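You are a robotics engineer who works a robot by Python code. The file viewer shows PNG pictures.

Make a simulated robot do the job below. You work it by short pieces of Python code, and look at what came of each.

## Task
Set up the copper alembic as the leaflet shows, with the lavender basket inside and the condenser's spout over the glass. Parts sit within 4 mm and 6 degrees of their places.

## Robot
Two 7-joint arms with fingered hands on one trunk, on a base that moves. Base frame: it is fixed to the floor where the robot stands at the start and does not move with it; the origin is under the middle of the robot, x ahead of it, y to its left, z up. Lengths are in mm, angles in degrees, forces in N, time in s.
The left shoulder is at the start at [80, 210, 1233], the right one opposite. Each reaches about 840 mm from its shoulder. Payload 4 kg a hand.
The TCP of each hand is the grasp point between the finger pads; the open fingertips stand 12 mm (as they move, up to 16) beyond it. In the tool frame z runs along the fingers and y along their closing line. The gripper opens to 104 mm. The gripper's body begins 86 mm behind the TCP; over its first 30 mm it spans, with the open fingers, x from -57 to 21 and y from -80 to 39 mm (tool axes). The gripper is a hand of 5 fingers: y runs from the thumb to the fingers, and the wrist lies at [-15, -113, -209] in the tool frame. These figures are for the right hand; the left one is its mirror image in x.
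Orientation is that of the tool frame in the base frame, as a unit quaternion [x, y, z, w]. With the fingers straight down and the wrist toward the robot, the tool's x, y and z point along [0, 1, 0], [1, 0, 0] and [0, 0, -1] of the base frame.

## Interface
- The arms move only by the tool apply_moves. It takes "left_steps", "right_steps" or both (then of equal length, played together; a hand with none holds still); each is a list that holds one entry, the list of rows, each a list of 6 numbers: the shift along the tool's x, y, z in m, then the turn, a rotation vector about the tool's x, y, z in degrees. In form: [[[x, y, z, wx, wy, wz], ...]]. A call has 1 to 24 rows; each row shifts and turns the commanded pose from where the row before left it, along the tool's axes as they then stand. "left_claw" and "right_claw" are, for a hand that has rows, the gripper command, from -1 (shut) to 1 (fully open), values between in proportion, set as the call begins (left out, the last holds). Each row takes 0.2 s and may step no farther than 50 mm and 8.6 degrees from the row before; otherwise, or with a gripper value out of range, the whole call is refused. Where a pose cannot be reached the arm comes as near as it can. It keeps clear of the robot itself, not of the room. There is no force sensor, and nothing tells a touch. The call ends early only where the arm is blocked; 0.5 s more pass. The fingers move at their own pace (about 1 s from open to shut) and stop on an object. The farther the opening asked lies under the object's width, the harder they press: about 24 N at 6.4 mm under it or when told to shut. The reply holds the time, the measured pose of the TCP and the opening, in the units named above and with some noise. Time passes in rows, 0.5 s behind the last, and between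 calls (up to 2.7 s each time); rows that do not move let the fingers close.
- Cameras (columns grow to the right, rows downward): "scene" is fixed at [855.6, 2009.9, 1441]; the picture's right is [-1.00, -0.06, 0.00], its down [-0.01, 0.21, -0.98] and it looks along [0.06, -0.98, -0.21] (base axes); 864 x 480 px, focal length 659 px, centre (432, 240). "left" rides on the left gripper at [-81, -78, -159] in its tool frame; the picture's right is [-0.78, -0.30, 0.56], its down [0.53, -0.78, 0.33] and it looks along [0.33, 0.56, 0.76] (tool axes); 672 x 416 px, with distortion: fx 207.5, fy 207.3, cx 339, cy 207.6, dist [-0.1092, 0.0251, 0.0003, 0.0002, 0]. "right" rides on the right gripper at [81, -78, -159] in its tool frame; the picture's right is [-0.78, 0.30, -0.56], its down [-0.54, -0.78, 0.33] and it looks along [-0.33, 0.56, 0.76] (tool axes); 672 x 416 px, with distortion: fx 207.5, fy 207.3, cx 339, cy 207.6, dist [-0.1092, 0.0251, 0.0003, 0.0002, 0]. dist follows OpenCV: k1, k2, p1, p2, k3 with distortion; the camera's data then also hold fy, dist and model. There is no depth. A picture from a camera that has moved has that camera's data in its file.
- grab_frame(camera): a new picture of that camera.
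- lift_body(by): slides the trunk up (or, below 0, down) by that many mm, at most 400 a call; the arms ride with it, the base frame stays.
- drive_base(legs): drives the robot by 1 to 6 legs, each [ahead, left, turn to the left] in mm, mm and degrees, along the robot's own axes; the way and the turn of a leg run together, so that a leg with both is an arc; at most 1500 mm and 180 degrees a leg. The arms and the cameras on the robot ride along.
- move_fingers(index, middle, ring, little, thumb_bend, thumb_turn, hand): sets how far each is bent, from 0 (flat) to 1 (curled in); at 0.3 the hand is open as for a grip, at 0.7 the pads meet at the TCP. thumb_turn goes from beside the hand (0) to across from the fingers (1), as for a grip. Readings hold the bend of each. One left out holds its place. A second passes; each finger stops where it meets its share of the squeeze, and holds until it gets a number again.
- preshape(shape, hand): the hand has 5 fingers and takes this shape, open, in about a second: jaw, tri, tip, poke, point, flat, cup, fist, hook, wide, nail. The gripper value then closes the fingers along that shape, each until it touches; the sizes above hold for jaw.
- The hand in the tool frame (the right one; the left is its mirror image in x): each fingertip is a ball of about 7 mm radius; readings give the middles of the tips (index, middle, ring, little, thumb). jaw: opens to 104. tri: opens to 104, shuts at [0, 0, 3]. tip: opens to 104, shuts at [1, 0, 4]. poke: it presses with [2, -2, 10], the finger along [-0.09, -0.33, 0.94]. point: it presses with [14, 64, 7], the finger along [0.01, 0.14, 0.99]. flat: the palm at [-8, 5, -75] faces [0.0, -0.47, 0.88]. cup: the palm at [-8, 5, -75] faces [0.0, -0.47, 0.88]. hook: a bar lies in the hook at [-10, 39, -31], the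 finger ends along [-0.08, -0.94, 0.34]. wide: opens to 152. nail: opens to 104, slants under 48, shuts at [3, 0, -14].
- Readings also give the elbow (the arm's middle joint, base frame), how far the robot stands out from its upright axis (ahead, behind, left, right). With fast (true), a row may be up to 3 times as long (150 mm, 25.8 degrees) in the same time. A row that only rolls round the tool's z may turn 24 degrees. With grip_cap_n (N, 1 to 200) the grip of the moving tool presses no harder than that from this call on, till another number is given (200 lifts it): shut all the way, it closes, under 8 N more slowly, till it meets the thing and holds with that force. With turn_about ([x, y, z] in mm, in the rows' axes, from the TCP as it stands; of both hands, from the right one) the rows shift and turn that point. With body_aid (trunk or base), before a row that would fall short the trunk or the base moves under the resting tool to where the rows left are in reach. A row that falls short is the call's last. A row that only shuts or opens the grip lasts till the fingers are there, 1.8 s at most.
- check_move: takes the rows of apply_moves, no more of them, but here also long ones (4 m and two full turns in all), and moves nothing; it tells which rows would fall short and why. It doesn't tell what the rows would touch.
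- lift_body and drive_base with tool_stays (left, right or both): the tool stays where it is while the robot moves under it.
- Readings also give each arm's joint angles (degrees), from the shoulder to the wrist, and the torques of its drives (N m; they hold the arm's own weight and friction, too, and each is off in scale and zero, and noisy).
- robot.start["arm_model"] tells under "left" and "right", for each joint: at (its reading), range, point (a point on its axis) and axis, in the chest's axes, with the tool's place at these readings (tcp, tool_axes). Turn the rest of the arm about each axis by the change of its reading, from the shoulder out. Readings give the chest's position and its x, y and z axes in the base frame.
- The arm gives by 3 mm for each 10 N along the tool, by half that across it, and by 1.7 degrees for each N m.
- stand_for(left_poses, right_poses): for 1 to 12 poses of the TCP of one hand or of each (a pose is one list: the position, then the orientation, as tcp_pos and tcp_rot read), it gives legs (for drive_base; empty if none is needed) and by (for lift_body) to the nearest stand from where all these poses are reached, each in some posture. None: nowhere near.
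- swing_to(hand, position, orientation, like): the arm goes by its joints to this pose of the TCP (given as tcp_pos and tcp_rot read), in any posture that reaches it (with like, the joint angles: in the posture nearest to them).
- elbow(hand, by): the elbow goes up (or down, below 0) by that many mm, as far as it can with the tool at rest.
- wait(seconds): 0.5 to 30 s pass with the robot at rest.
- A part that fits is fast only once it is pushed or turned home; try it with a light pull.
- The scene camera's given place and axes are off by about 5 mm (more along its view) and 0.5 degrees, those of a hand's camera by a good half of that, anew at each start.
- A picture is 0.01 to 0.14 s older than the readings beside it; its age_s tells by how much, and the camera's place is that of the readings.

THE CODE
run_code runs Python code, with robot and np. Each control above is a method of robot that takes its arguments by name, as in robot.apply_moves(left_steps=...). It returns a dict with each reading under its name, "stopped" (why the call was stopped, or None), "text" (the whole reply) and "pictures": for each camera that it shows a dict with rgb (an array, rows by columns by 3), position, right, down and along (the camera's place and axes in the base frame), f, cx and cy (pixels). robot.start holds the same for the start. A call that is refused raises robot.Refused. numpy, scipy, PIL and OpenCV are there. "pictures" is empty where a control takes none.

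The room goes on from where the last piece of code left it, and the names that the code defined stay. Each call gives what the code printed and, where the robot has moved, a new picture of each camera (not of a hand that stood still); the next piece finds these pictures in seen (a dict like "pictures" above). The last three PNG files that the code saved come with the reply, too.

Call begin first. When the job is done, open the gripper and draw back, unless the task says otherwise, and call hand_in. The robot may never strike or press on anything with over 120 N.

Request:
begin()

```text
The code runs in /workdir/runs/start0.
t: 0.0
left_tcp_pos: [574.0, 203.0, 1079.2]
left_tcp_rot: [0.707, 0.707, 0.0, -0.001]
left_finger_gap: 103.8
left_shape: jaw
left_bend: [0.3, 0.3, 0.3, 0.3, 0.3, 0.97]
left_fingertips: [[-5.5, 57.2, 3.0], [11.5, 59.0, 4.0], [27.5, 59.6, -0.1], [42.9, 56.5, -18.6], [0.3, -58.8, 1.9]]
left_joint angles: [2.3, 51.6, -1.4, 93.7, 1.8, -108.2, 0.1]
left_joint torques: [0.74, 12.42, 0.25, 3.08, -0.12, 0.72, -0.02]
left_elbow: [304.2, 219.5, 1030.4]
right_tcp_pos: [469.3, -152.9, 1036.5]
right_tcp_rot: [0.707, 0.707, 0.0, -0.001]
right_finger_gap: 103.3
right_shape: jaw
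right_bend: [0.3, 0.3, 0.3, 0.3, 0.3, 0.97]
right_fingertips: [[5.2, 58.2, 2.8], [-10.8, 58.5, 3.3], [-27.2, 59.1, -0.3], [-43.0, 57.1, -19.0], [-0.6, -58.8, 1.8]]
right_joint angles: [0.3, 34.7, -10.6, 117.7, -0.3, -115.4, 10.2]
right_joint torques: [-0.44, 9.47, 0.06, 3.1, -0.13, 0.98, -0.09]
right_elbow: [235.6, -212.1, 975.0]
trunk travel left (down, up): [-608.0, 232.0]
robot x, y, heading: [1.1, 0.3, -0.1]
stands out: [650.0, 270.0, 277.0, 275.0]
chest position: [3.7, 0.6, 1233.4]
chest axes: [[1.0, 0.0, -0.0028], [0.0, 1.0, -0.0001], [0.0028, 0.0001, 1.0]]
at 0 s; pictures: scene, right, left
```

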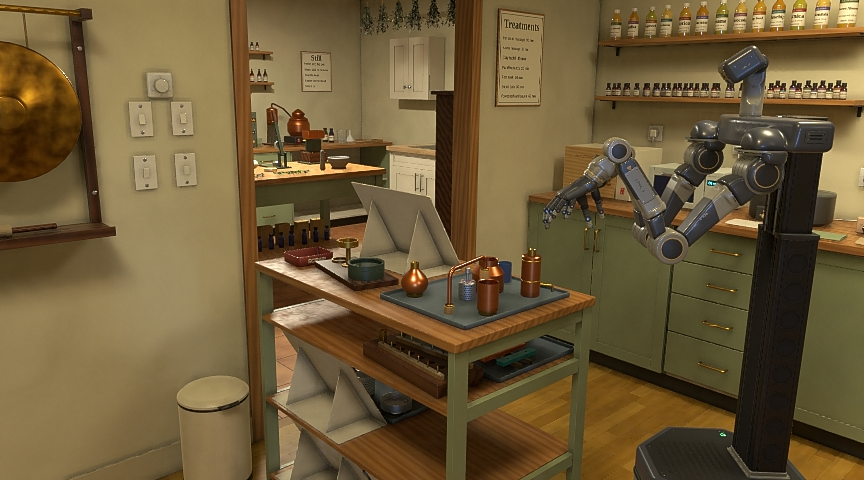

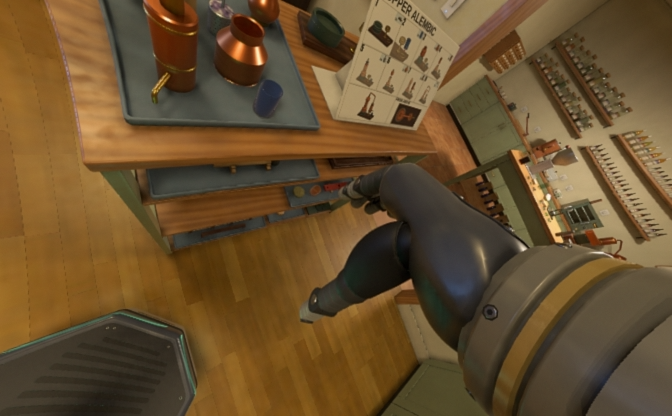

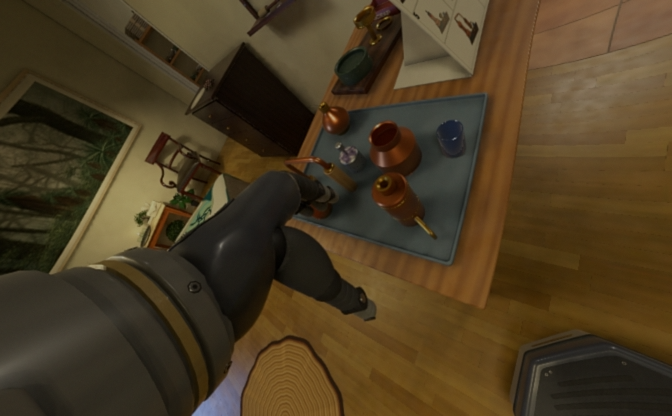

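```python
import numpy as np, cv2
from PIL import Image
print(robot.start.keys())
for k,p in robot.start['pictures'].items():
    print(k,{a:(b if a!='rgb' else b.shape) for a,b in p.items()})
print(robot.start['arm_model'])
def crop(p,box,s,name):
    im=Image.fromarray(p['rgb']).crop(box)
    im=im.resize((int(im.width*s),int(im.height*s)),Image.LANCZOS); im.save(name)
P=robot.start['pictures']
crop(P['scene'],(250,170,610,350),4,'a.png')
crop(P['right'],(300,0,480,140),6,'b.png')
crop(P['left'],(270,0,520,280),4,'c.png')
```

```text
dict_keys(['stopped', 'text', 't', 'left_tcp_pos', 'left_tcp_rot', 'left_finger_gap', 'left_shape', 'left_bend', 'left_fingertips', 'left_joint angles', 'left_joint torques', 'left_elbow', 'right_tcp_pos', 'right_tcp_rot', 'right_finger_gap', 'right_shape', 'right_bend', 'right_fingertips', 'right_joint angles', 'right_joint torques', 'right_elbow', 'trunk travel left (down, up)', 'robot x, y, heading', 'stands out', 'chest position', 'chest axes', 'pictures', 'arm_model'])
scene {'position': array([ 855.6, 2009.9, 1441. ]), 'right': array([-0.998 , -0.0635,  0.    ]), 'down': array([-0.0134,  0.2103, -0.9775]), 'along': array([ 0.0621, -0.9756, -0.2108]), 'f': 659.4, 'cx': 432.0, 'cy': 240.0, 'age_s': 0.061, 'rgb': (480, 864, 3)}
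right {'position': array([ 392.2,  -72.1, 1197. ]), 'right': array([ 0.2974, -0.7759,  0.5564]), 'down': array([-0.777 , -0.5353, -0.3312]), 'along': array([ 0.5548, -0.3338, -0.7621]), 'f': 207.5, 'cx': 339.0, 'cy': 207.6, 'fy': 207.3, 'dist': array([-0.1092,  0.0251,  0.0003,  0.0002,  0.    ]), 'model': 'radial', 'age_s': 0.027, 'rgb': (416, 672, 3)}
left {'position': array([ 496.1,  121.9, 1238.1]), 'right': array([-0.2972, -0.7754, -0.5572]), 'down': array([-0.777 ,  0.5355, -0.3309]), 'along': array([ 0.555 ,  0.3346, -0.7617]), 'f': 207.5, 'cx': 339.0, 'cy': 207.6, 'fy': 207.3, 'dist': array([-0.1092,  0.0251,  0.0003,  0.0002,  0.    ]), 'model': 'radial', 'age_s': 0.029, 'rgb': (416, 672, 3)}
{'left': {'at': [2.27, 51.62, -1.42, 93.7, 1.81, -108.22, 0.13], 'range': [[-107.0, 107.0], [-66.0, 124.0], [-147.0, 147.0], [2.0, 147.0], [-164.0, 164.0], [-115.0, 115.0], [-172.0, 172.0]], 'point': [[76.4, 209.9, 70.3], [76.6, 209.9, 0.3], [147.2, 212.7, -55.3], [299.7, 219.2, -201.0], [337.7, 218.4, -110.6], [453.3, 218.0, 57.5], [495.7, 218.0, 1.7]], 'axis': [[-0.0028, -0.0001, 1.0], [0.0396, -0.9992, 0.0], [-0.785, -0.0311, 0.6187], [0.0244, -0.9995, -0.0194], [-0.567, 0.0022, -0.8237], [-0.0017, -1.0, -0.0015], [-0.6051, -0.0002, 0.7961]], 'slides': [False, False, False, False, False, False, False], 'tcp': [567.7, 203.0, -151.3], 'tool_axes': [[-0.0001, 1.0, 0.0001], [1.0, 0.0001, 0.0041], [0.0041, 0.0001, -1.0]]}, 'right': {'at': [0.3, 34.72, -10.62, 117.74, -0.3, -115.38, 10.19], 'range': [[-107.0, 107.0], [-66.0, 124.0], [-147.0, 147.0], [2.0, 147.0], [-164.0, 164.0], [-115.0, 115.0], [-172.0, 172.0]], 'point': [[76.4, -210.1, 70.3], [76.6, -210.1, 0.3], [128.0, -210.4, -73.5], [232.0, -214.6, -257.0], [257.4, -200.8, -163.3], [348.8, -168.0, 16.1], [391.2, -168.0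, -39.7]], 'axis': [[0.0028, 0.0001, -1.0], [-0.0052, -1.0, -0.0001], [0.5719, -0.0029, -0.8203], [0.146, -0.9837, 0.1052], [0.4482, 0.1606, 0.8794], [0.1414, -0.9841, 0.1077], [0.6053, -0.0002, -0.796]], 'slides': [False, False, False, False, False, False, False], 'tcp': [463.2, -153.1, -192.7], 'tool_axes': [[-0.0005, 1.0, -0.0006], [1.0, 0.0005, 0.0044], [0.0044, -0.0006, -1.0]]}}
at 0 s; pictures: a.png, b.png, c.png
```

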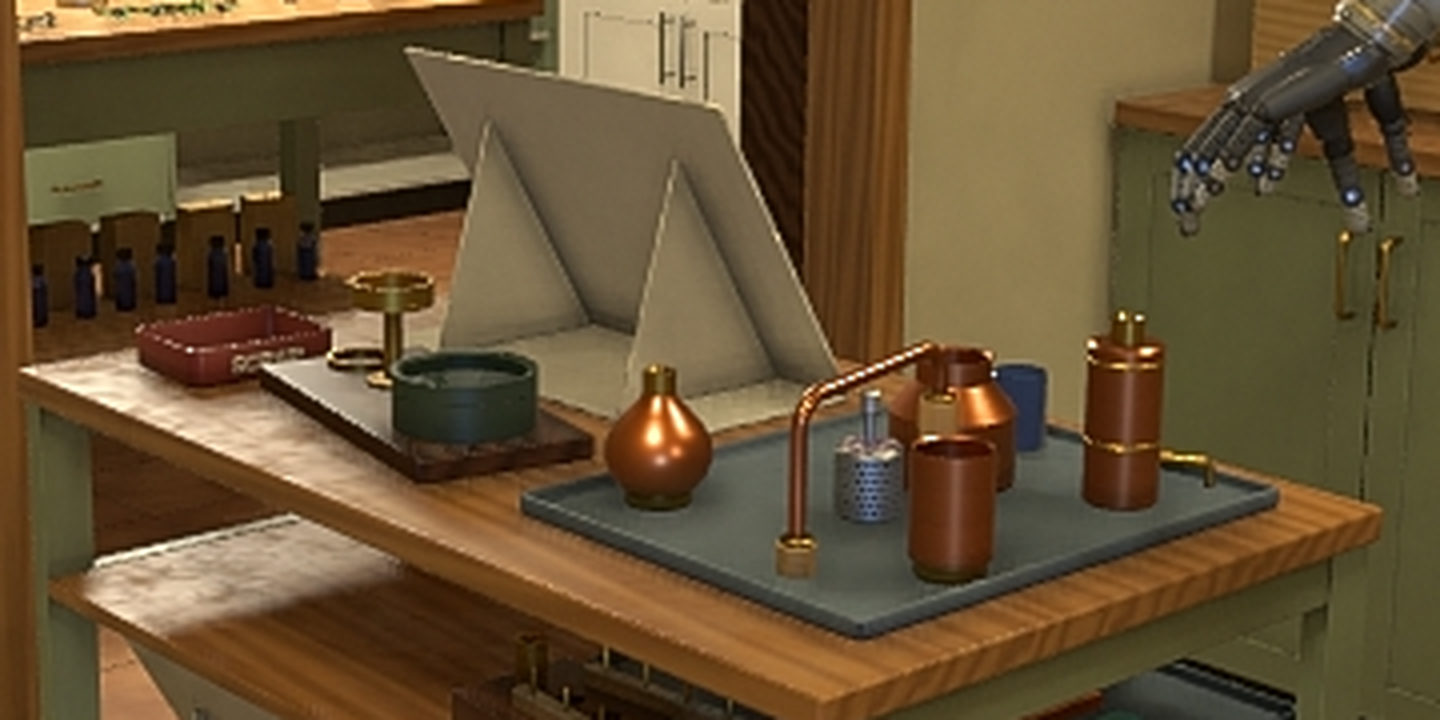

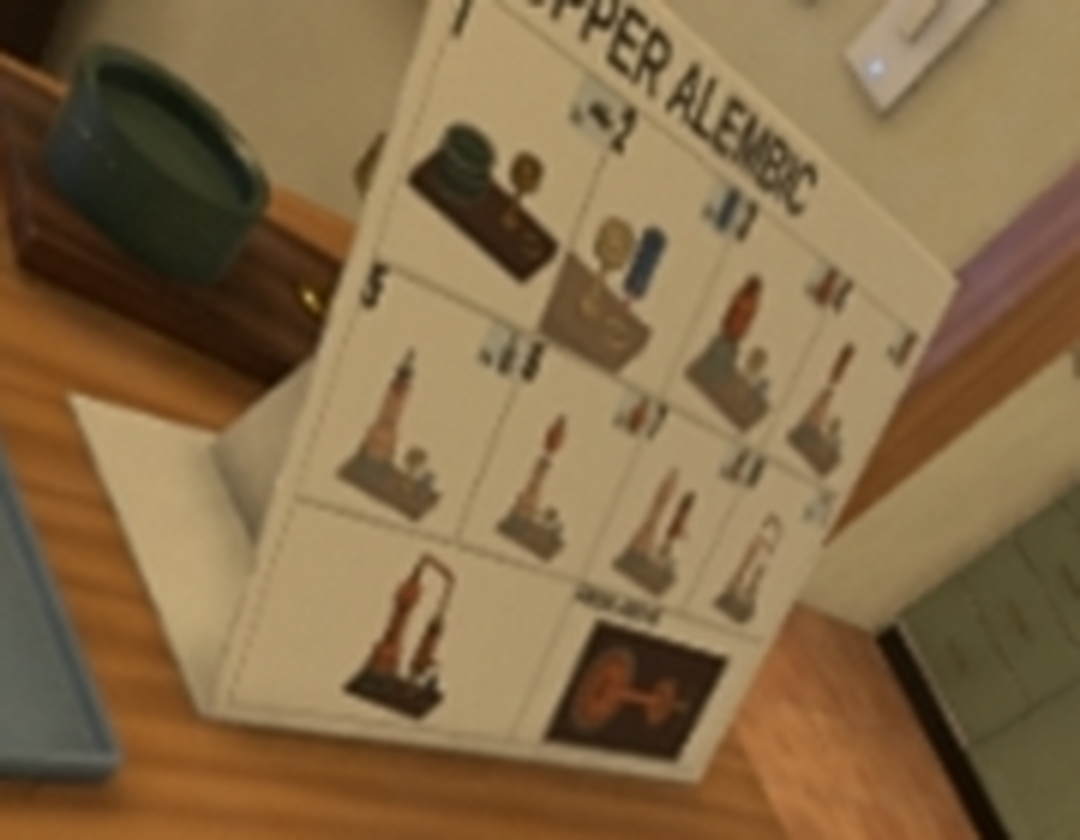

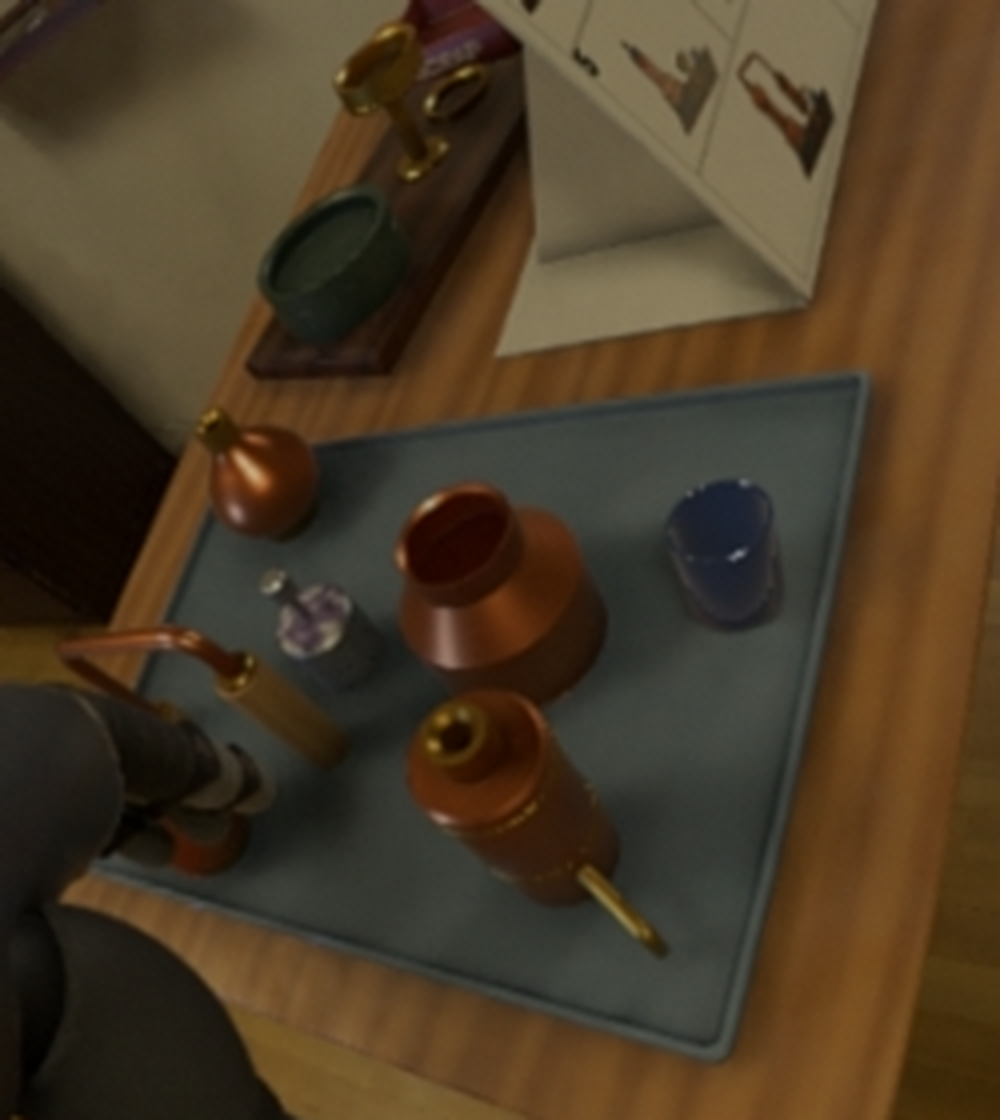

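```python
from scipy.spatial.transform import Rotation as Rot
def Kd(p):
    K=np.array([[p['f'],0,p['cx']],[0,p.get('fy',p['f']),p['cy']],[0,0,1.]])
    d=np.array(p.get('dist',np.zeros(5)),float)
    return K,d
def camR(p):
    M=np.array([p['right'],p['down'],p['along']]).T
    u,s,vt=np.linalg.svd(M); return u@vt
def undist(p,u,v):
    K,d=Kd(p)
    xd=(u-K[0,2])/K[0,0]; yd=(v-K[1,2])/K[1,1]
    x,y=xd,yd
    for i in range(60):
        r2=x*x+y*y; k=1+d[0]*r2+d[1]*r2*r2
        x=(xd-(2*d[2]*x*y+d[3]*(r2+2*x*x)))/k; y=(yd-(d[2]*(r2+2*y*y)+2*d[3]*x*y))/k
    return x,y
def ray(p,u,v):
    x,y=undist(p,u,v)
    r=camR(p)@np.array([x,y,1.]); return np.array(p['position'],float), r/np.linalg.norm(r)
def proj(p,X):
    X=np.atleast_2d(np.array(X,float)); K,d=Kd(p)
    c=(X-p['position'])@camR(p)
    x=c[:,0]/c[:,2]; y=c[:,1]/c[:,2]; r2=x*x+y*y; k=1+d[0]*r2+d[1]*r2*r2
    xd=x*k+2*d[2]*x*y+d[3]*(r2+2*x*x); yd=y*k+d[2]*(r2+2*y*y)+2*d[3]*x*y
    return np.stack([K[0,0]*xd+K[0,2],K[1,1]*yd+K[1,2]],1)
def tri(obs):
    A=np.zeros((3,3));b=np.zeros(3);rs=[]
    for p,u,v in obs:
        o,r=ray(p,u,v); M=np.eye(3)-np.outer(r,r); A+=M;b+=M@o; rs.append((o,r))
    X=np.linalg.solve(A,b)
    return X,[round(float(np.linalg.norm(np.cross(X-o,r))),1) for o,r in rs]
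def onz(p,u,v,z):
    o,r=ray(p,u,v); return o+r*(z-o[2])/r[2]
np.set_printoptions(precision=1,suppress=True)
S,L,R_=P['scene'],P['left'],P['right']
def s(u,v): return (S,250+u/4,170+v/4)
def l(u,v): return (L,270+u/4,v/4)
def r(u,v): return (R_,300+u/6,v/6)
print('cond top',tri([s(1128,315),l(455,738)]))
print('head top',tri([s(659,368),l(214,425)]))
print('basket top',tri([s(872,394),l(273,582)]))
print('pot top',tri([s(955,355),l(455,535)]))
print('glass top',tri([s(1020,368),l(722,520)]))
print('tray corner',tri([s(1278,490),l(725,1055)]))
print('stand',tri([s(390,280),l(375,60)]))
print('burner',tri([s(464,368),l(326,245),r(170,135)]))
print('leaflet corner',tri([s(717,105),r(435,-10)]))
print('leaflet corner far',tri([s(405,48),r(958,283)]))
print('leaflet bottom near',tri([l(808,305),r(208,718)]))
```

```text
cond top (array([ 672.6,  148.7, 1007.8]), [16.1, 16.1])
head top (array([1012.1,  184.2,  964.8]), [18.7, 18.7])
basket top (array([858.6, 197.1, 955.9]), [15.6, 15.6])
pot top (array([797. , 107.4, 963.2]), [16.5, 16.5])
glass top (array([742.2,  13.6, 931.3]), [17.5, 17.5])
tray corner (array([559.7, 134.6, 882. ]), [12.2, 12.2])
stand (array([1256.3,  -60.9,  970.4]), [20.1, 20.1])
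burner (array([1171.8,   57.8,  923.3]), [26.3, 16.9, 12.6])
leaflet corner (array([ 987.8,  -25.2, 1110.7]), [30.5, 30.5])
leaflet corner far (array([1291.9, -312.6, 1132.5]), [14.5, 14.5])
leaflet bottom near (array([ 861.3, -116.5,  860.2]), [2.3, 2.3])
at 0 s; pictures: none, as the robot has not moved
```

```python
def r0(u,v): return (R_,u,v)
def l0(u,v): return (L,u,v)
print('tray corner front right',tri([l(868,372),r0(319,128)]))
print('tray corner front left',tri([l(725,1058),r0(127,122)]))
print('leaflet base back',tri([l(497,355),r(70,397)]))
def topview(p,z,x0,x1,y0,y1,s=1.0,name=None,grid=50):
    # image: up = +x, left = +y
    H=int((x1-x0)*s);W=int((y1-y0)*s)
    ii,jj=np.mgrid[0:H,0:W]
    X=np.stack([x1-ii/s,y1-jj/s,np.full(ii.shape,z)],-1).reshape(-1,3)
    uv=proj(p,X).reshape(H,W,2).astype(np.float32)
    c=((X-p['position'])@camR(p)); bad=(c[:,2]<=0)|(np.hypot(c[:,0],c[:,1])>2.3*c[:,2])
    im=cv2.remap(p['rgb'],uv[...,0],uv[...,1],cv2.INTER_CUBIC)
    im[bad.reshape(H,W)]=0
    im=np.ascontiguousarray(im)
    if grid:
        for x in range(int(np.ceil(x0/grid)*grid),int(x1),grid):
            i=int((x1-x)*s); cv2.line(im,(0,i),(8,i),(255,255,0),1); cv2.putText(im,str(x),(10,i+4),0,0.4,(255,255,0),1)
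            for y in range(int(np.ceil(y0/grid)*grid),int(y1),grid):
                cv2.circle(im,(int((y1-y)*s),i),1,(0,255,255),-1)
        for y in range(int(np.ceil(y0/grid)*grid),int(y1),grid):
            j=int((y1-y)*s); cv2.putText(im,str(y),(j-12,H-6),0,0.4,(255,255,0),1)
    if name: Image.fromarray(im).save(name)
    return im
topview(L,850,450,1500,-550,550,1.0,'a.png',100)
topview(R_,850,450,1500,-550,550,1.0,'b.png',100)
topview(S,850,450,1600,-550,550,1.0,'c.png',100);
```

```text
tray corner front right (array([788. , -95.6, 870.2]), [1.0, 1.0])
tray corner front left (array([546.2, 139.3, 867.9]), [2.6, 2.6])
leaflet base back (array([985.3,  16.3, 864.1]), [0.6, 0.6])
at 0 s; pictures: a.png, b.png, c.png
```

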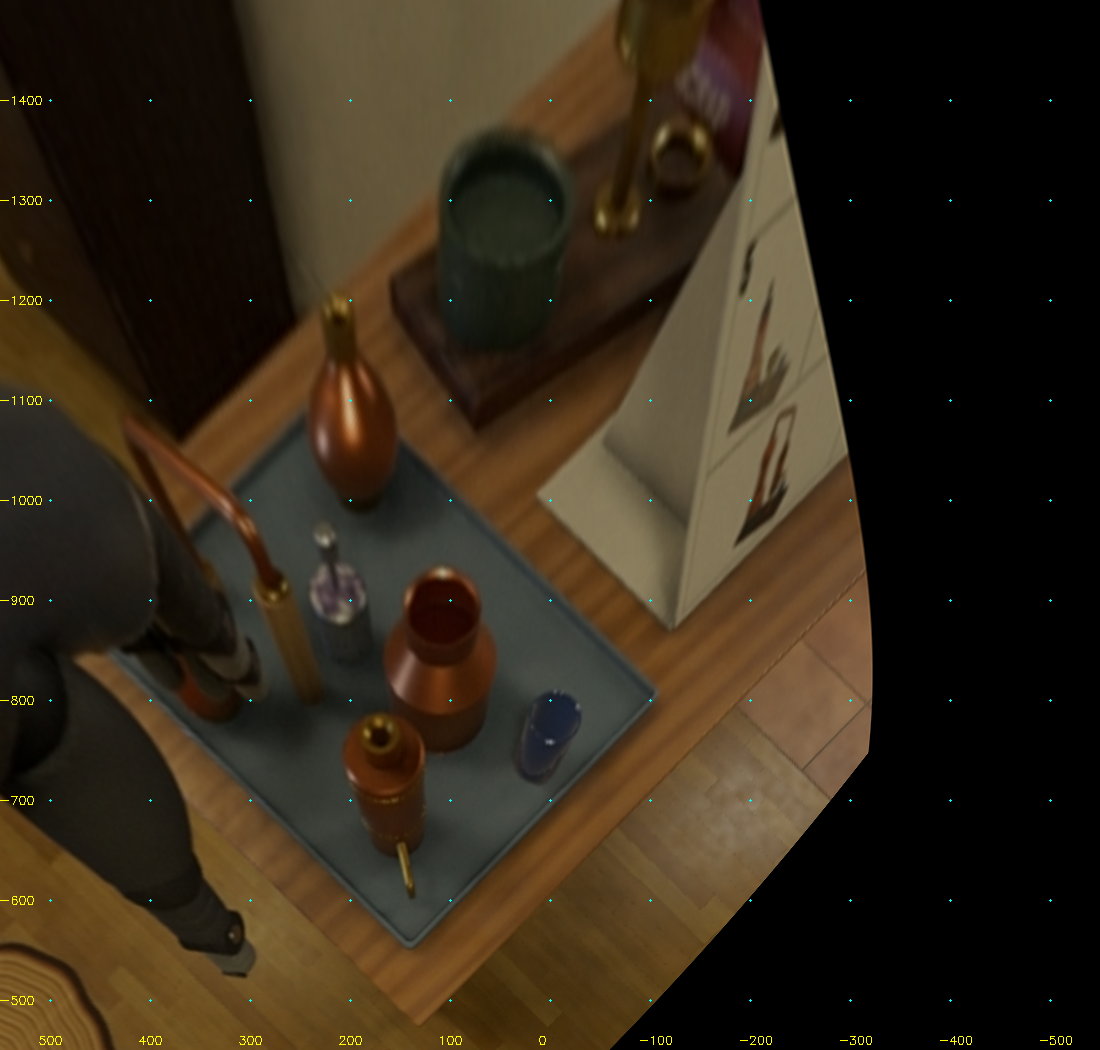

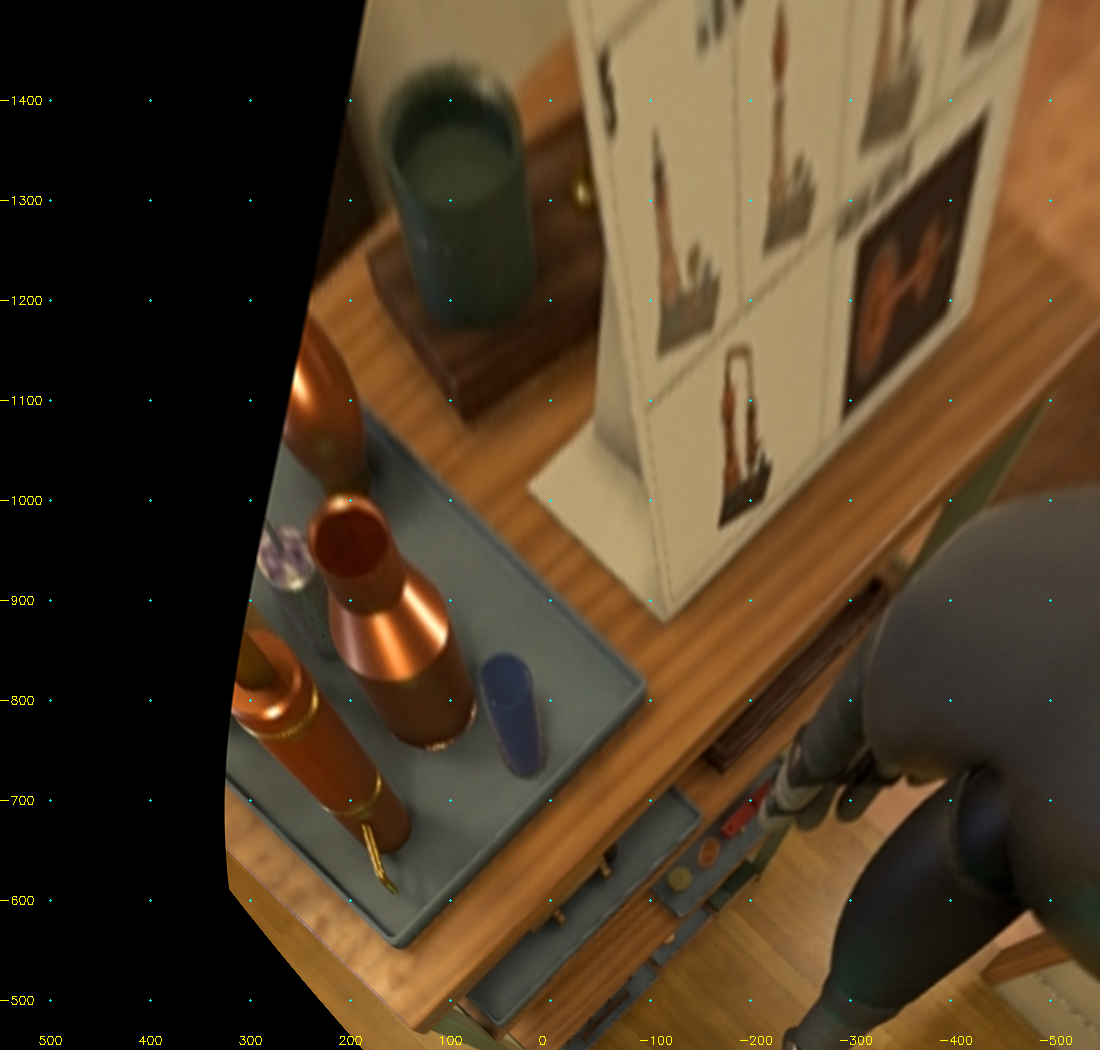

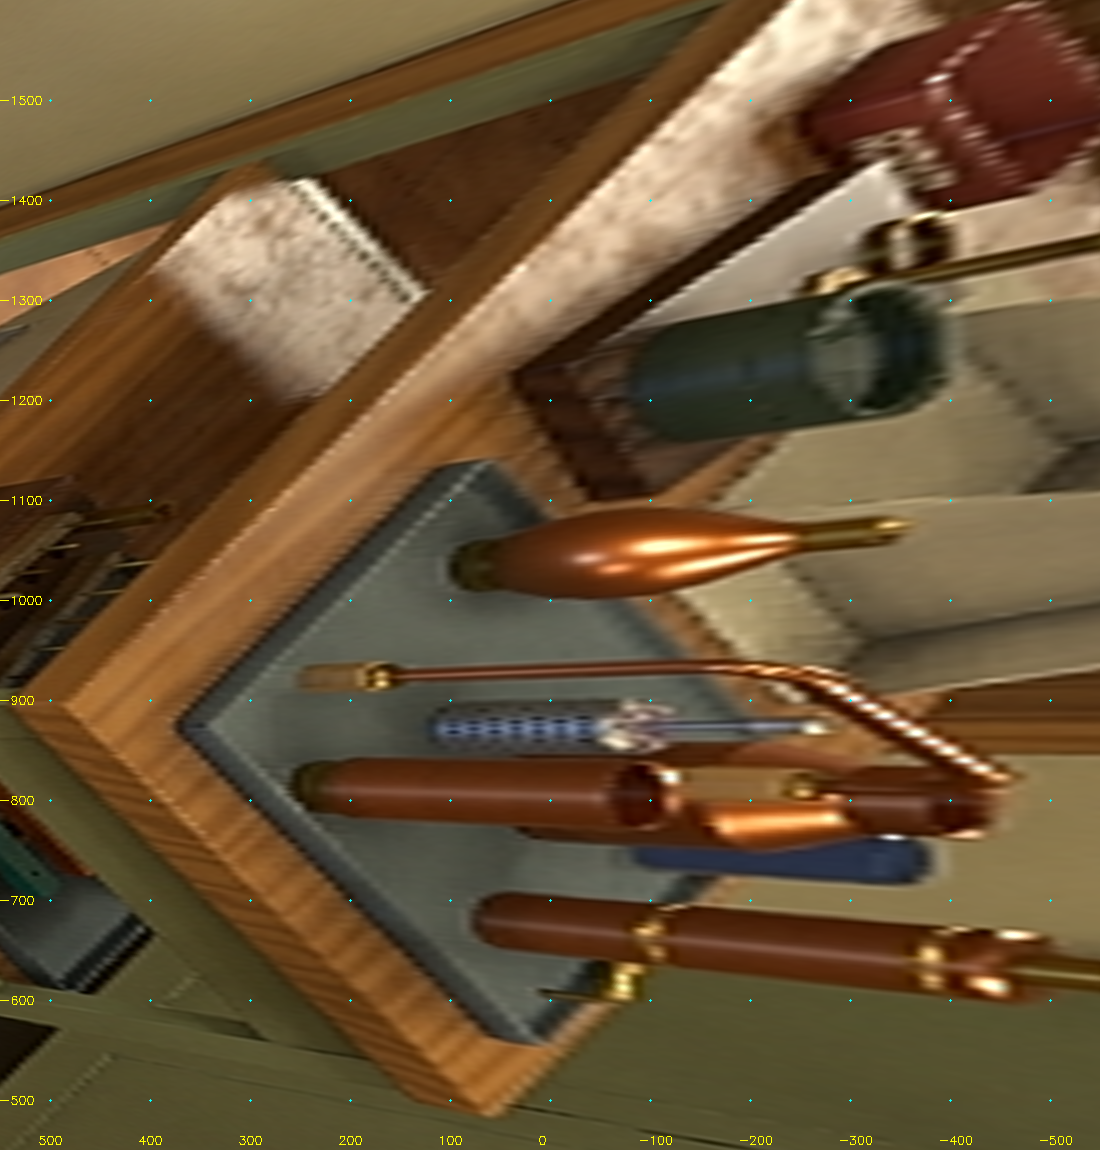

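```python
topview(S,0,-1200,2400,-1800,1800,0.3,'a.png',300)
topview(L,0,-1200,2400,-1800,1800,0.3,'b.png',300)
topview(R_,0,-1200,2400,-1800,1800,0.3,'c.png',300);
```

```text
code3:12: RuntimeWarning: overflow encountered in cast
  uv=proj(p,X).reshape(H,W,2).astype(np.float32)
at 0 s; pictures: a.png, b.png, c.png
```

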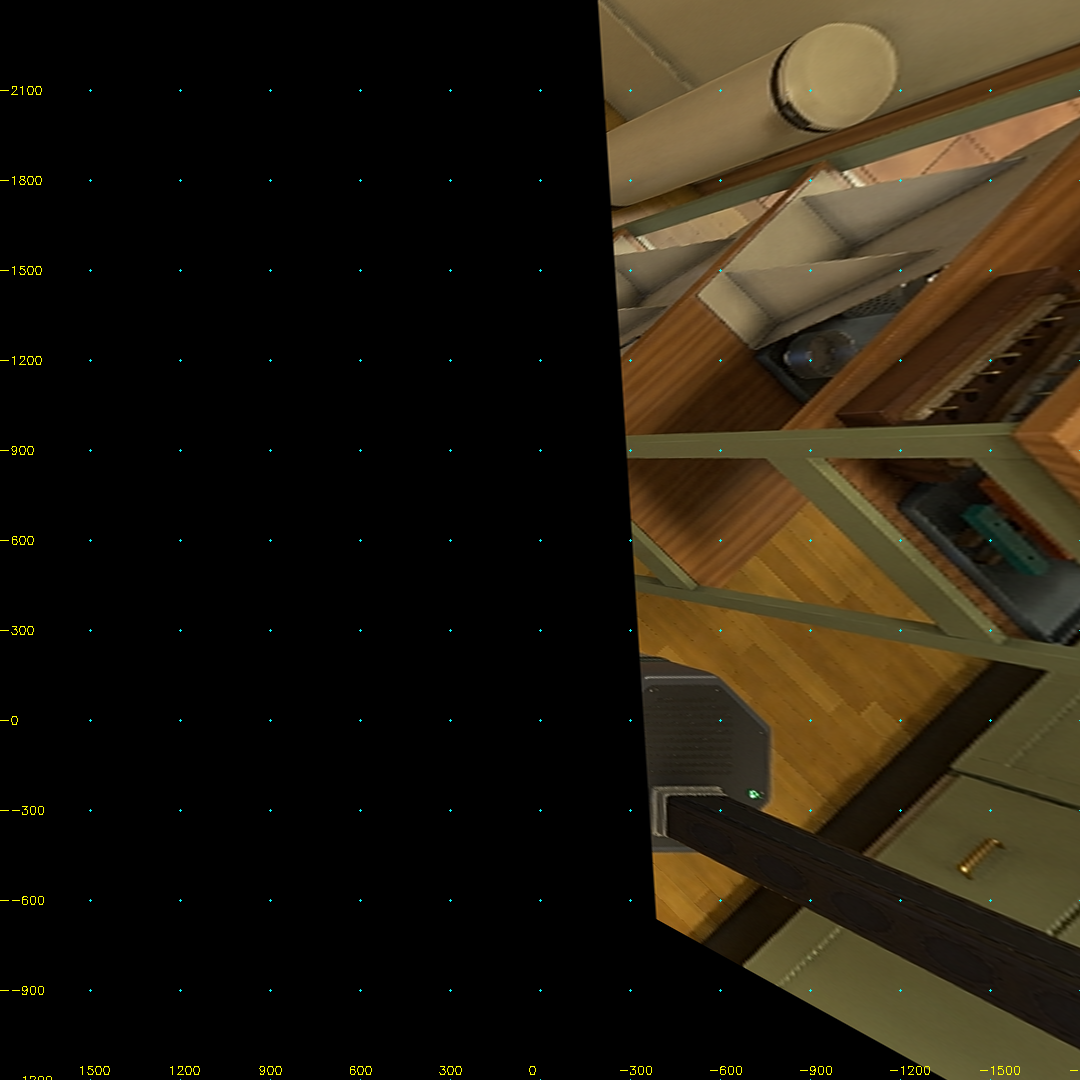

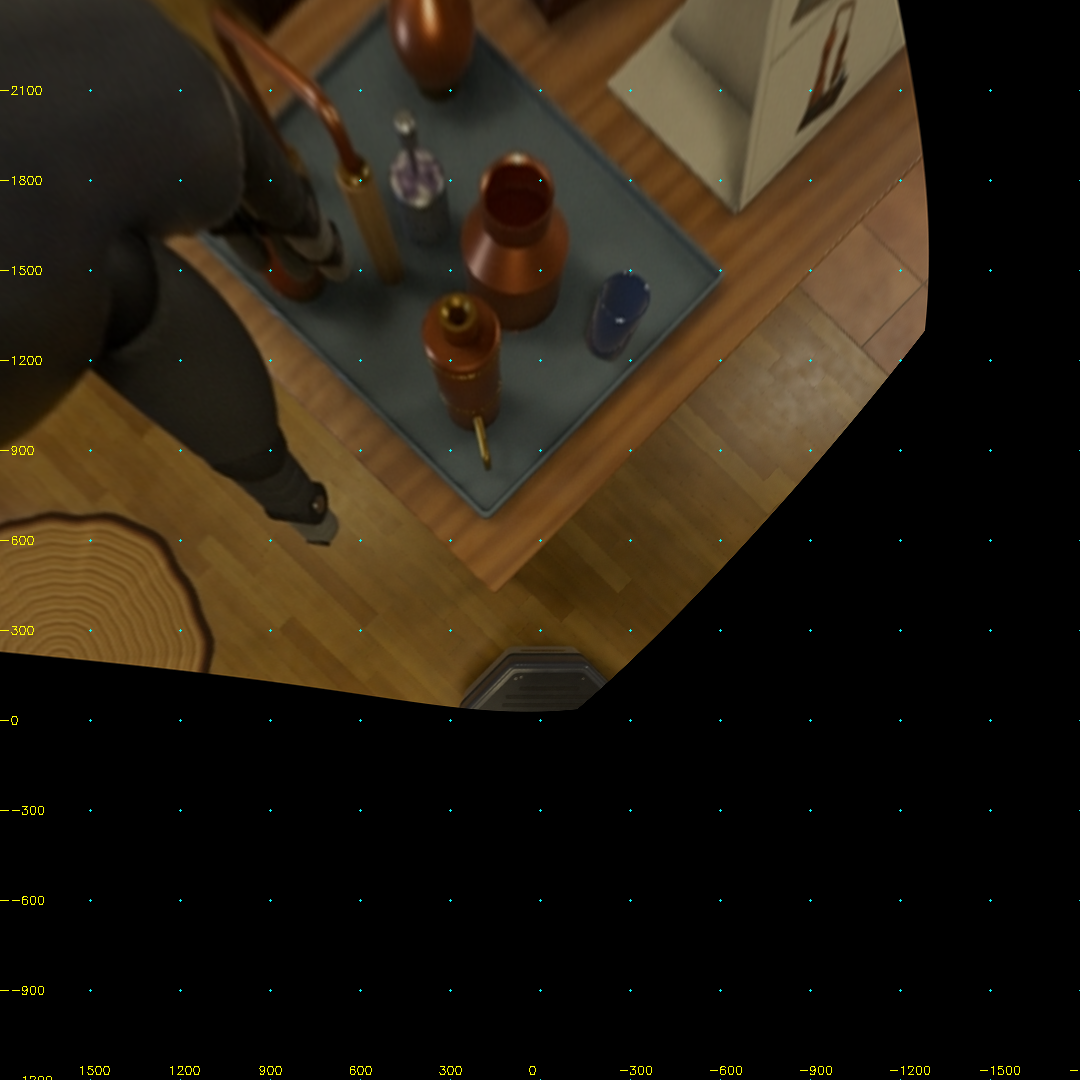

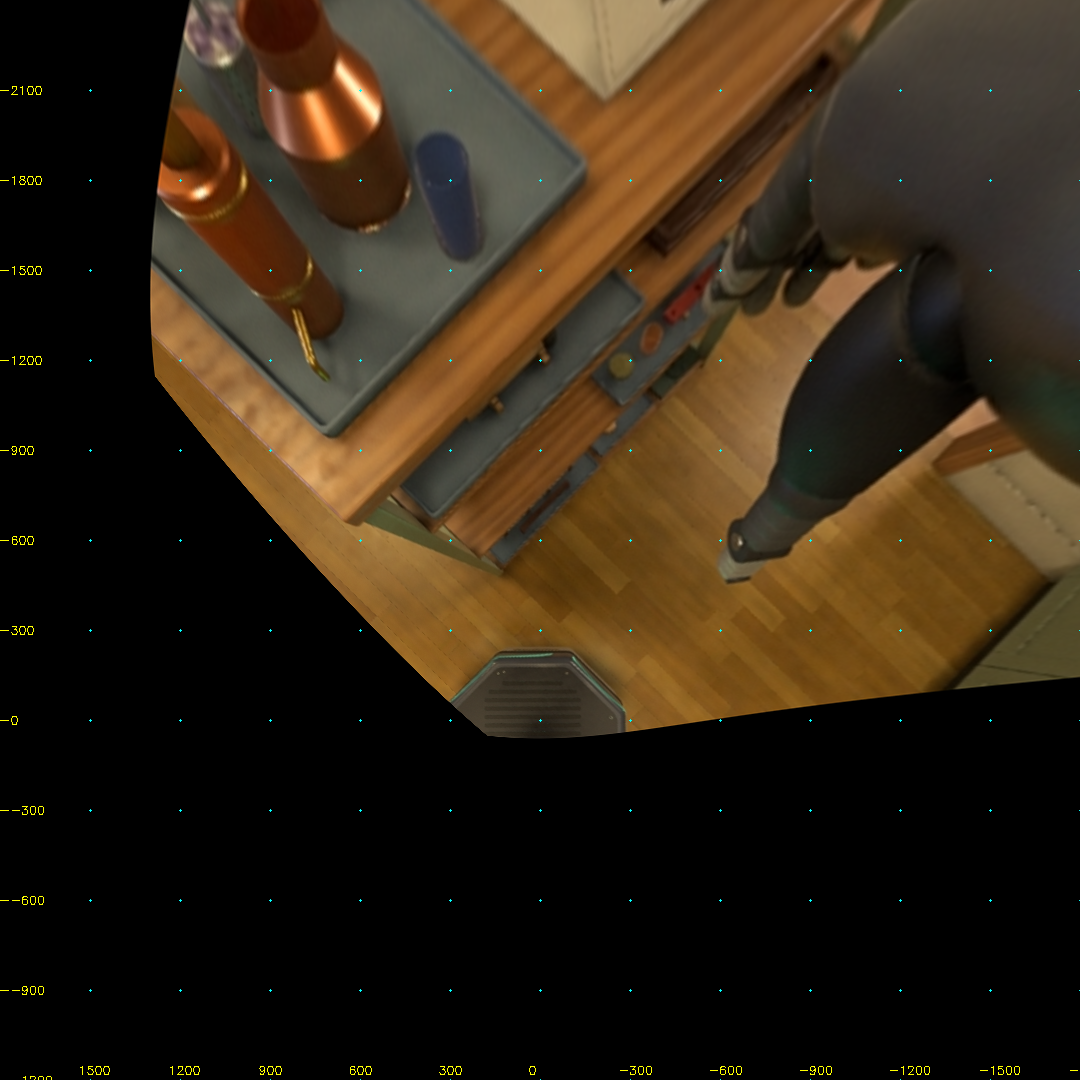

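```python
import pickle, time
st=dict(robot.start)
def upd(r):
    global st
    for k,v in r.items():
        if k not in('pictures',): st[k]=v
    if r.get('stopped'): print('STOPPED:',r['stopped'])
    return r
def pose(h):
    return np.array(st[h+'_tcp_pos'],float), Rot.from_quat(st[h+'_tcp_rot']).as_matrix()
SH=[]
def snap(c):
    r=robot.grab_frame(camera=c); upd(r); p=r['pictures'][c]
    if c!='scene' and c+'_tcp_pos' in r:
        p['tcp']=np.array(r[c+'_tcp_pos'],float); p['q']=np.array(r[c+'_tcp_rot'],float)
    p['cam']=c; p['base']=list(st['robot x, y, heading']); p['id']=len(SH); SH.append(p); return p
r=upd(robot.lift_body(by=180)); print(r['text'])
r=robot.grab_frame(camera='left'); print(r.keys()); print(r['text'])
```

```text
t: 2.7
left_tcp_pos: [573.2, 202.7, 1257.7]
left_tcp_rot: [0.707, 0.707, -0.001, -0.002]
left_finger_gap: 103.8
left_shape: jaw
left_bend: [0.3, 0.3, 0.3, 0.3, 0.3, 0.97]
left_fingertips: [[-5.5, 57.2, 3.0], [11.5, 59.0, 4.0], [27.5, 59.6, -0.1], [42.9, 56.5, -18.6], [0.3, -58.8, 1.9]]
left_joint angles: [2.3, 51.8, -1.5, 93.7, 1.9, -108.5, 0.2]
left_joint torques: [0.16, 12.62, 0.23, 2.93, -0.07, 0.61, -0.07]
left_elbow: [303.7, 220.1, 1209.8]
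right_tcp_pos: [469.7, -152.3, 1216.9]
right_tcp_rot: [0.707, 0.707, -0.001, -0.001]
right_finger_gap: 103.3
right_shape: jaw
right_bend: [0.3, 0.3, 0.3, 0.3, 0.3, 0.97]
right_fingertips: [[5.2, 58.2, 2.8], [-10.8, 58.5, 3.3], [-27.2, 59.1, -0.3], [-43.0, 57.1, -19.0], [-0.6, -58.8, 1.8]]
right_joint angles: [0.3, 35.0, -10.6, 117.7, -0.3, -115.7, 10.2]
right_joint torques: [-0.36, 9.99, 0.02, 2.78, -0.1, 0.89, -0.08]
right_elbow: [237.9, -212.3, 1153.9]
trunk travel left (down, up): [-788.0, 52.0]
robot x, y, heading: [1.1, 0.3, -0.1]
stands out: [650.0, 270.0, 277.0, 275.0]
chest position: [4.3, 0.6, 1410.4]
chest axes: [[1.0, 0.0, -0.0029], [0.0, 1.0, -0.0001], [0.0029, 0.0001, 1.0]]
dict_keys(['stopped', 'text', 'taken', 'pictures'])
taken
at 3 s; pictures: scene, right, left
```

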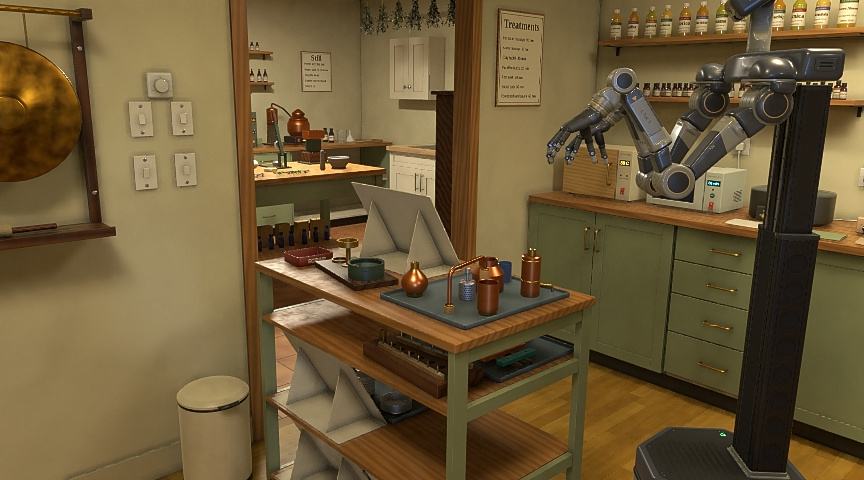

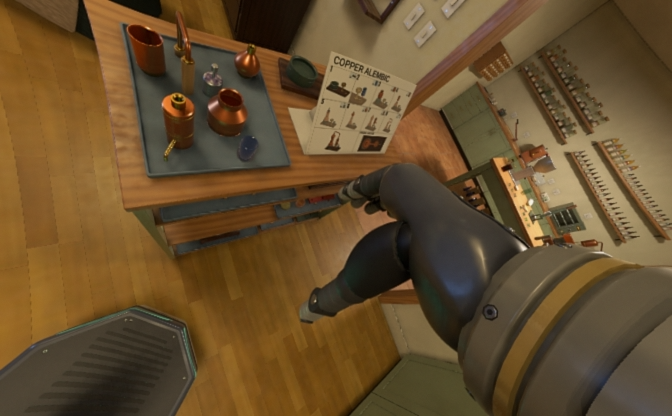

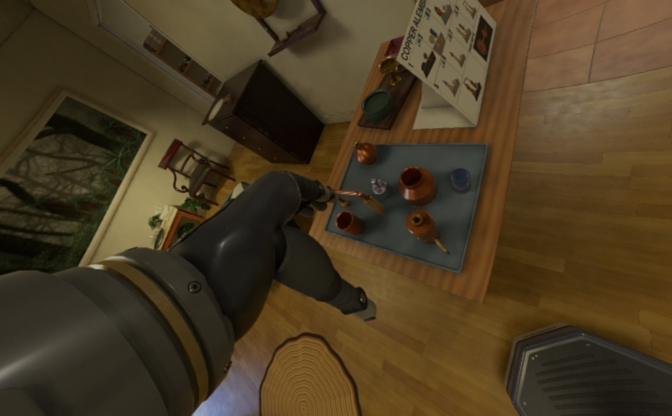

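```python
def snap(c):
    r=robot.grab_frame(camera=c); p=r['pictures'][c]
    p['cam']=c; p['base']=list(st['robot x, y, heading']); p['id']=len(SH)
    if c!='scene': p['tcp']=np.array(st[c+'_tcp_pos'],float); p['q']=np.array(st[c+'_tcp_rot'],float)
    SH.append(p); return p
S2=np.sqrt(.5)
UV=np.array([[S2,S2,0],[-S2,S2,0],[0,0,1.]])  # columns: u,v,z in base
def W(u,v,z): return UV@np.array([u,v,z],float)
def U(X): return UV.T@np.array(X,float)
print(W(1,0,0)*10,W(0,1,0)*10)
pl1=snap('left');pr1=snap('right')
r=upd(robot.drive_base(legs=[[0,0,45],[-100,-780,0]])); print(r['text'])
```

```text
[ 7.1 -7.1  0. ] [7.1 7.1 0. ]
t: 9.7
left_tcp_pos: [749.2, -79.7, 1258.4]
left_tcp_rot: [0.385, 0.923, -0.001, 0.0]
left_finger_gap: 103.8
left_shape: jaw
left_bend: [0.3, 0.3, 0.3, 0.3, 0.3, 0.97]
left_fingertips: [[-5.5, 57.2, 3.0], [11.5, 59.0, 4.0], [27.5, 59.6, -0.1], [42.9, 56.5, -18.6], [0.3, -58.8, 1.9]]
left_joint angles: [2.4, 51.9, -1.5, 93.7, 1.9, -108.5, 0.2]
left_joint torques: [0.39, 12.64, 0.62, 3.8, -0.13, 0.73, -0.01]
left_elbow: [545.5, -258.0, 1208.8]
right_tcp_pos: [924.9, -405.5, 1217.0]
right_tcp_rot: [0.385, 0.923, -0.001, 0.0]
right_finger_gap: 103.3
right_shape: jaw
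right_bend: [0.3, 0.3, 0.3, 0.3, 0.3, 0.97]
right_fingertips: [[5.2, 58.2, 2.8], [-10.8, 58.5, 3.3], [-27.2, 59.1, -0.3], [-43.0, 57.1, -19.0], [-0.6, -58.8, 1.8]]
right_joint angles: [0.3, 35.1, -10.6, 117.8, -0.3, -115.8, 10.2]
right_joint torques: [-0.24, 9.11, 0.11, 3.22, -0.08, 0.92, -0.08]
right_elbow: [802.4, -612.1, 1154.8]
trunk travel left (down, up): [-786.0, 54.0]
robot x, y, heading: [483.8, -628.5, 44.9]
stands out: [650.0, 270.0, 276.0, 276.0]
chest position: [487.1, -624.4, 1411.4]
chest axes: [[0.7109, 0.7033, -0.0027], [-0.7033, 0.7109, 0.0005], [0.0023, 0.0015, 1.0]]
at 10 s; pictures: scene, right, left
```

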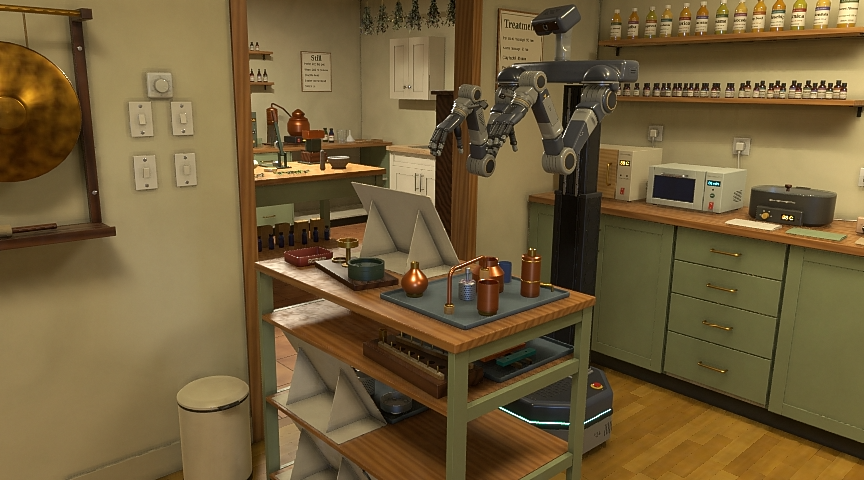

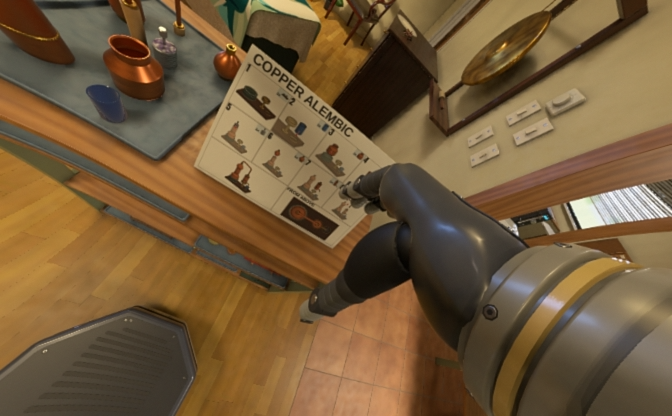

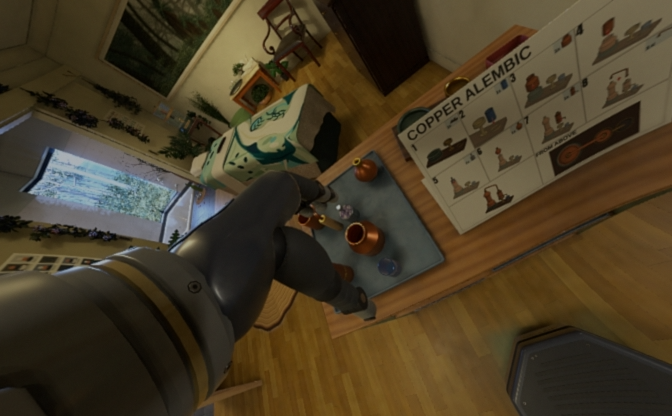

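```python
pl2=snap('left');pr2=snap('right')
TL=tri([(pr2,252,43),(pl2,398,134),(pr1,331,52),(pl1,396,60)]);BL=tri([(pr2,193,166),(pl2,461,234),(pr1,304,154),(pl1,476,126)])
BR=tri([(pr2,332,248),(pr1,385,153),(pl1,495,21)])
for X in (TL,BL,BR): print(U(X[0]),X[1])
TL,BL,BR=TL[0],BL[0],BR[0]
def planeview(p,O,ex,ey,w,h,s,name=None):
    H=int(h*s);Wd=int(w*s); ii,jj=np.mgrid[0:H,0:Wd]
    X=(O+jj[...,None]/s*ex+ii[...,None]/s*ey).reshape(-1,3)
    uv=np.clip(proj(p,X),-1e4,1e4).reshape(H,Wd,2).astype(np.float32)
    im=cv2.remap(p['rgb'],uv[...,0],uv[...,1],cv2.INTER_CUBIC)
    if name: Image.fromarray(im).save(name)
    return im
lex=(BR-BL);lw=np.linalg.norm(lex);lex/=lw; ley=BL-TL; ley-=lex*(ley@lex); lh=np.linalg.norm(ley); ley/=lh
print(lw,lh,U(lex)*100,U(ley)*100)
planeview(pr2,TL-10*lex-10*ley,lex,ley,lw+20,lh+20,3,'a.png');planeview(pl2,TL-10*lex-10*ley,lex,ley,lw+20,lh+20,3,'b.png');
```

```text
[ 693.2  677.8 1117.4] [4.3, 6.7, 2.0, 3.1]
[695.  528.5 858. ] [4.8, 6.5, 4.9, 1.2]
[1115.5  532.3  862.5] [4.5, 1.4, 4.3]
420.59400299835346 299.25557457177564 [100.    0.9   1.1] [  1.4 -49.9 -86.7]
at 10 s; pictures: a.png, b.png
```

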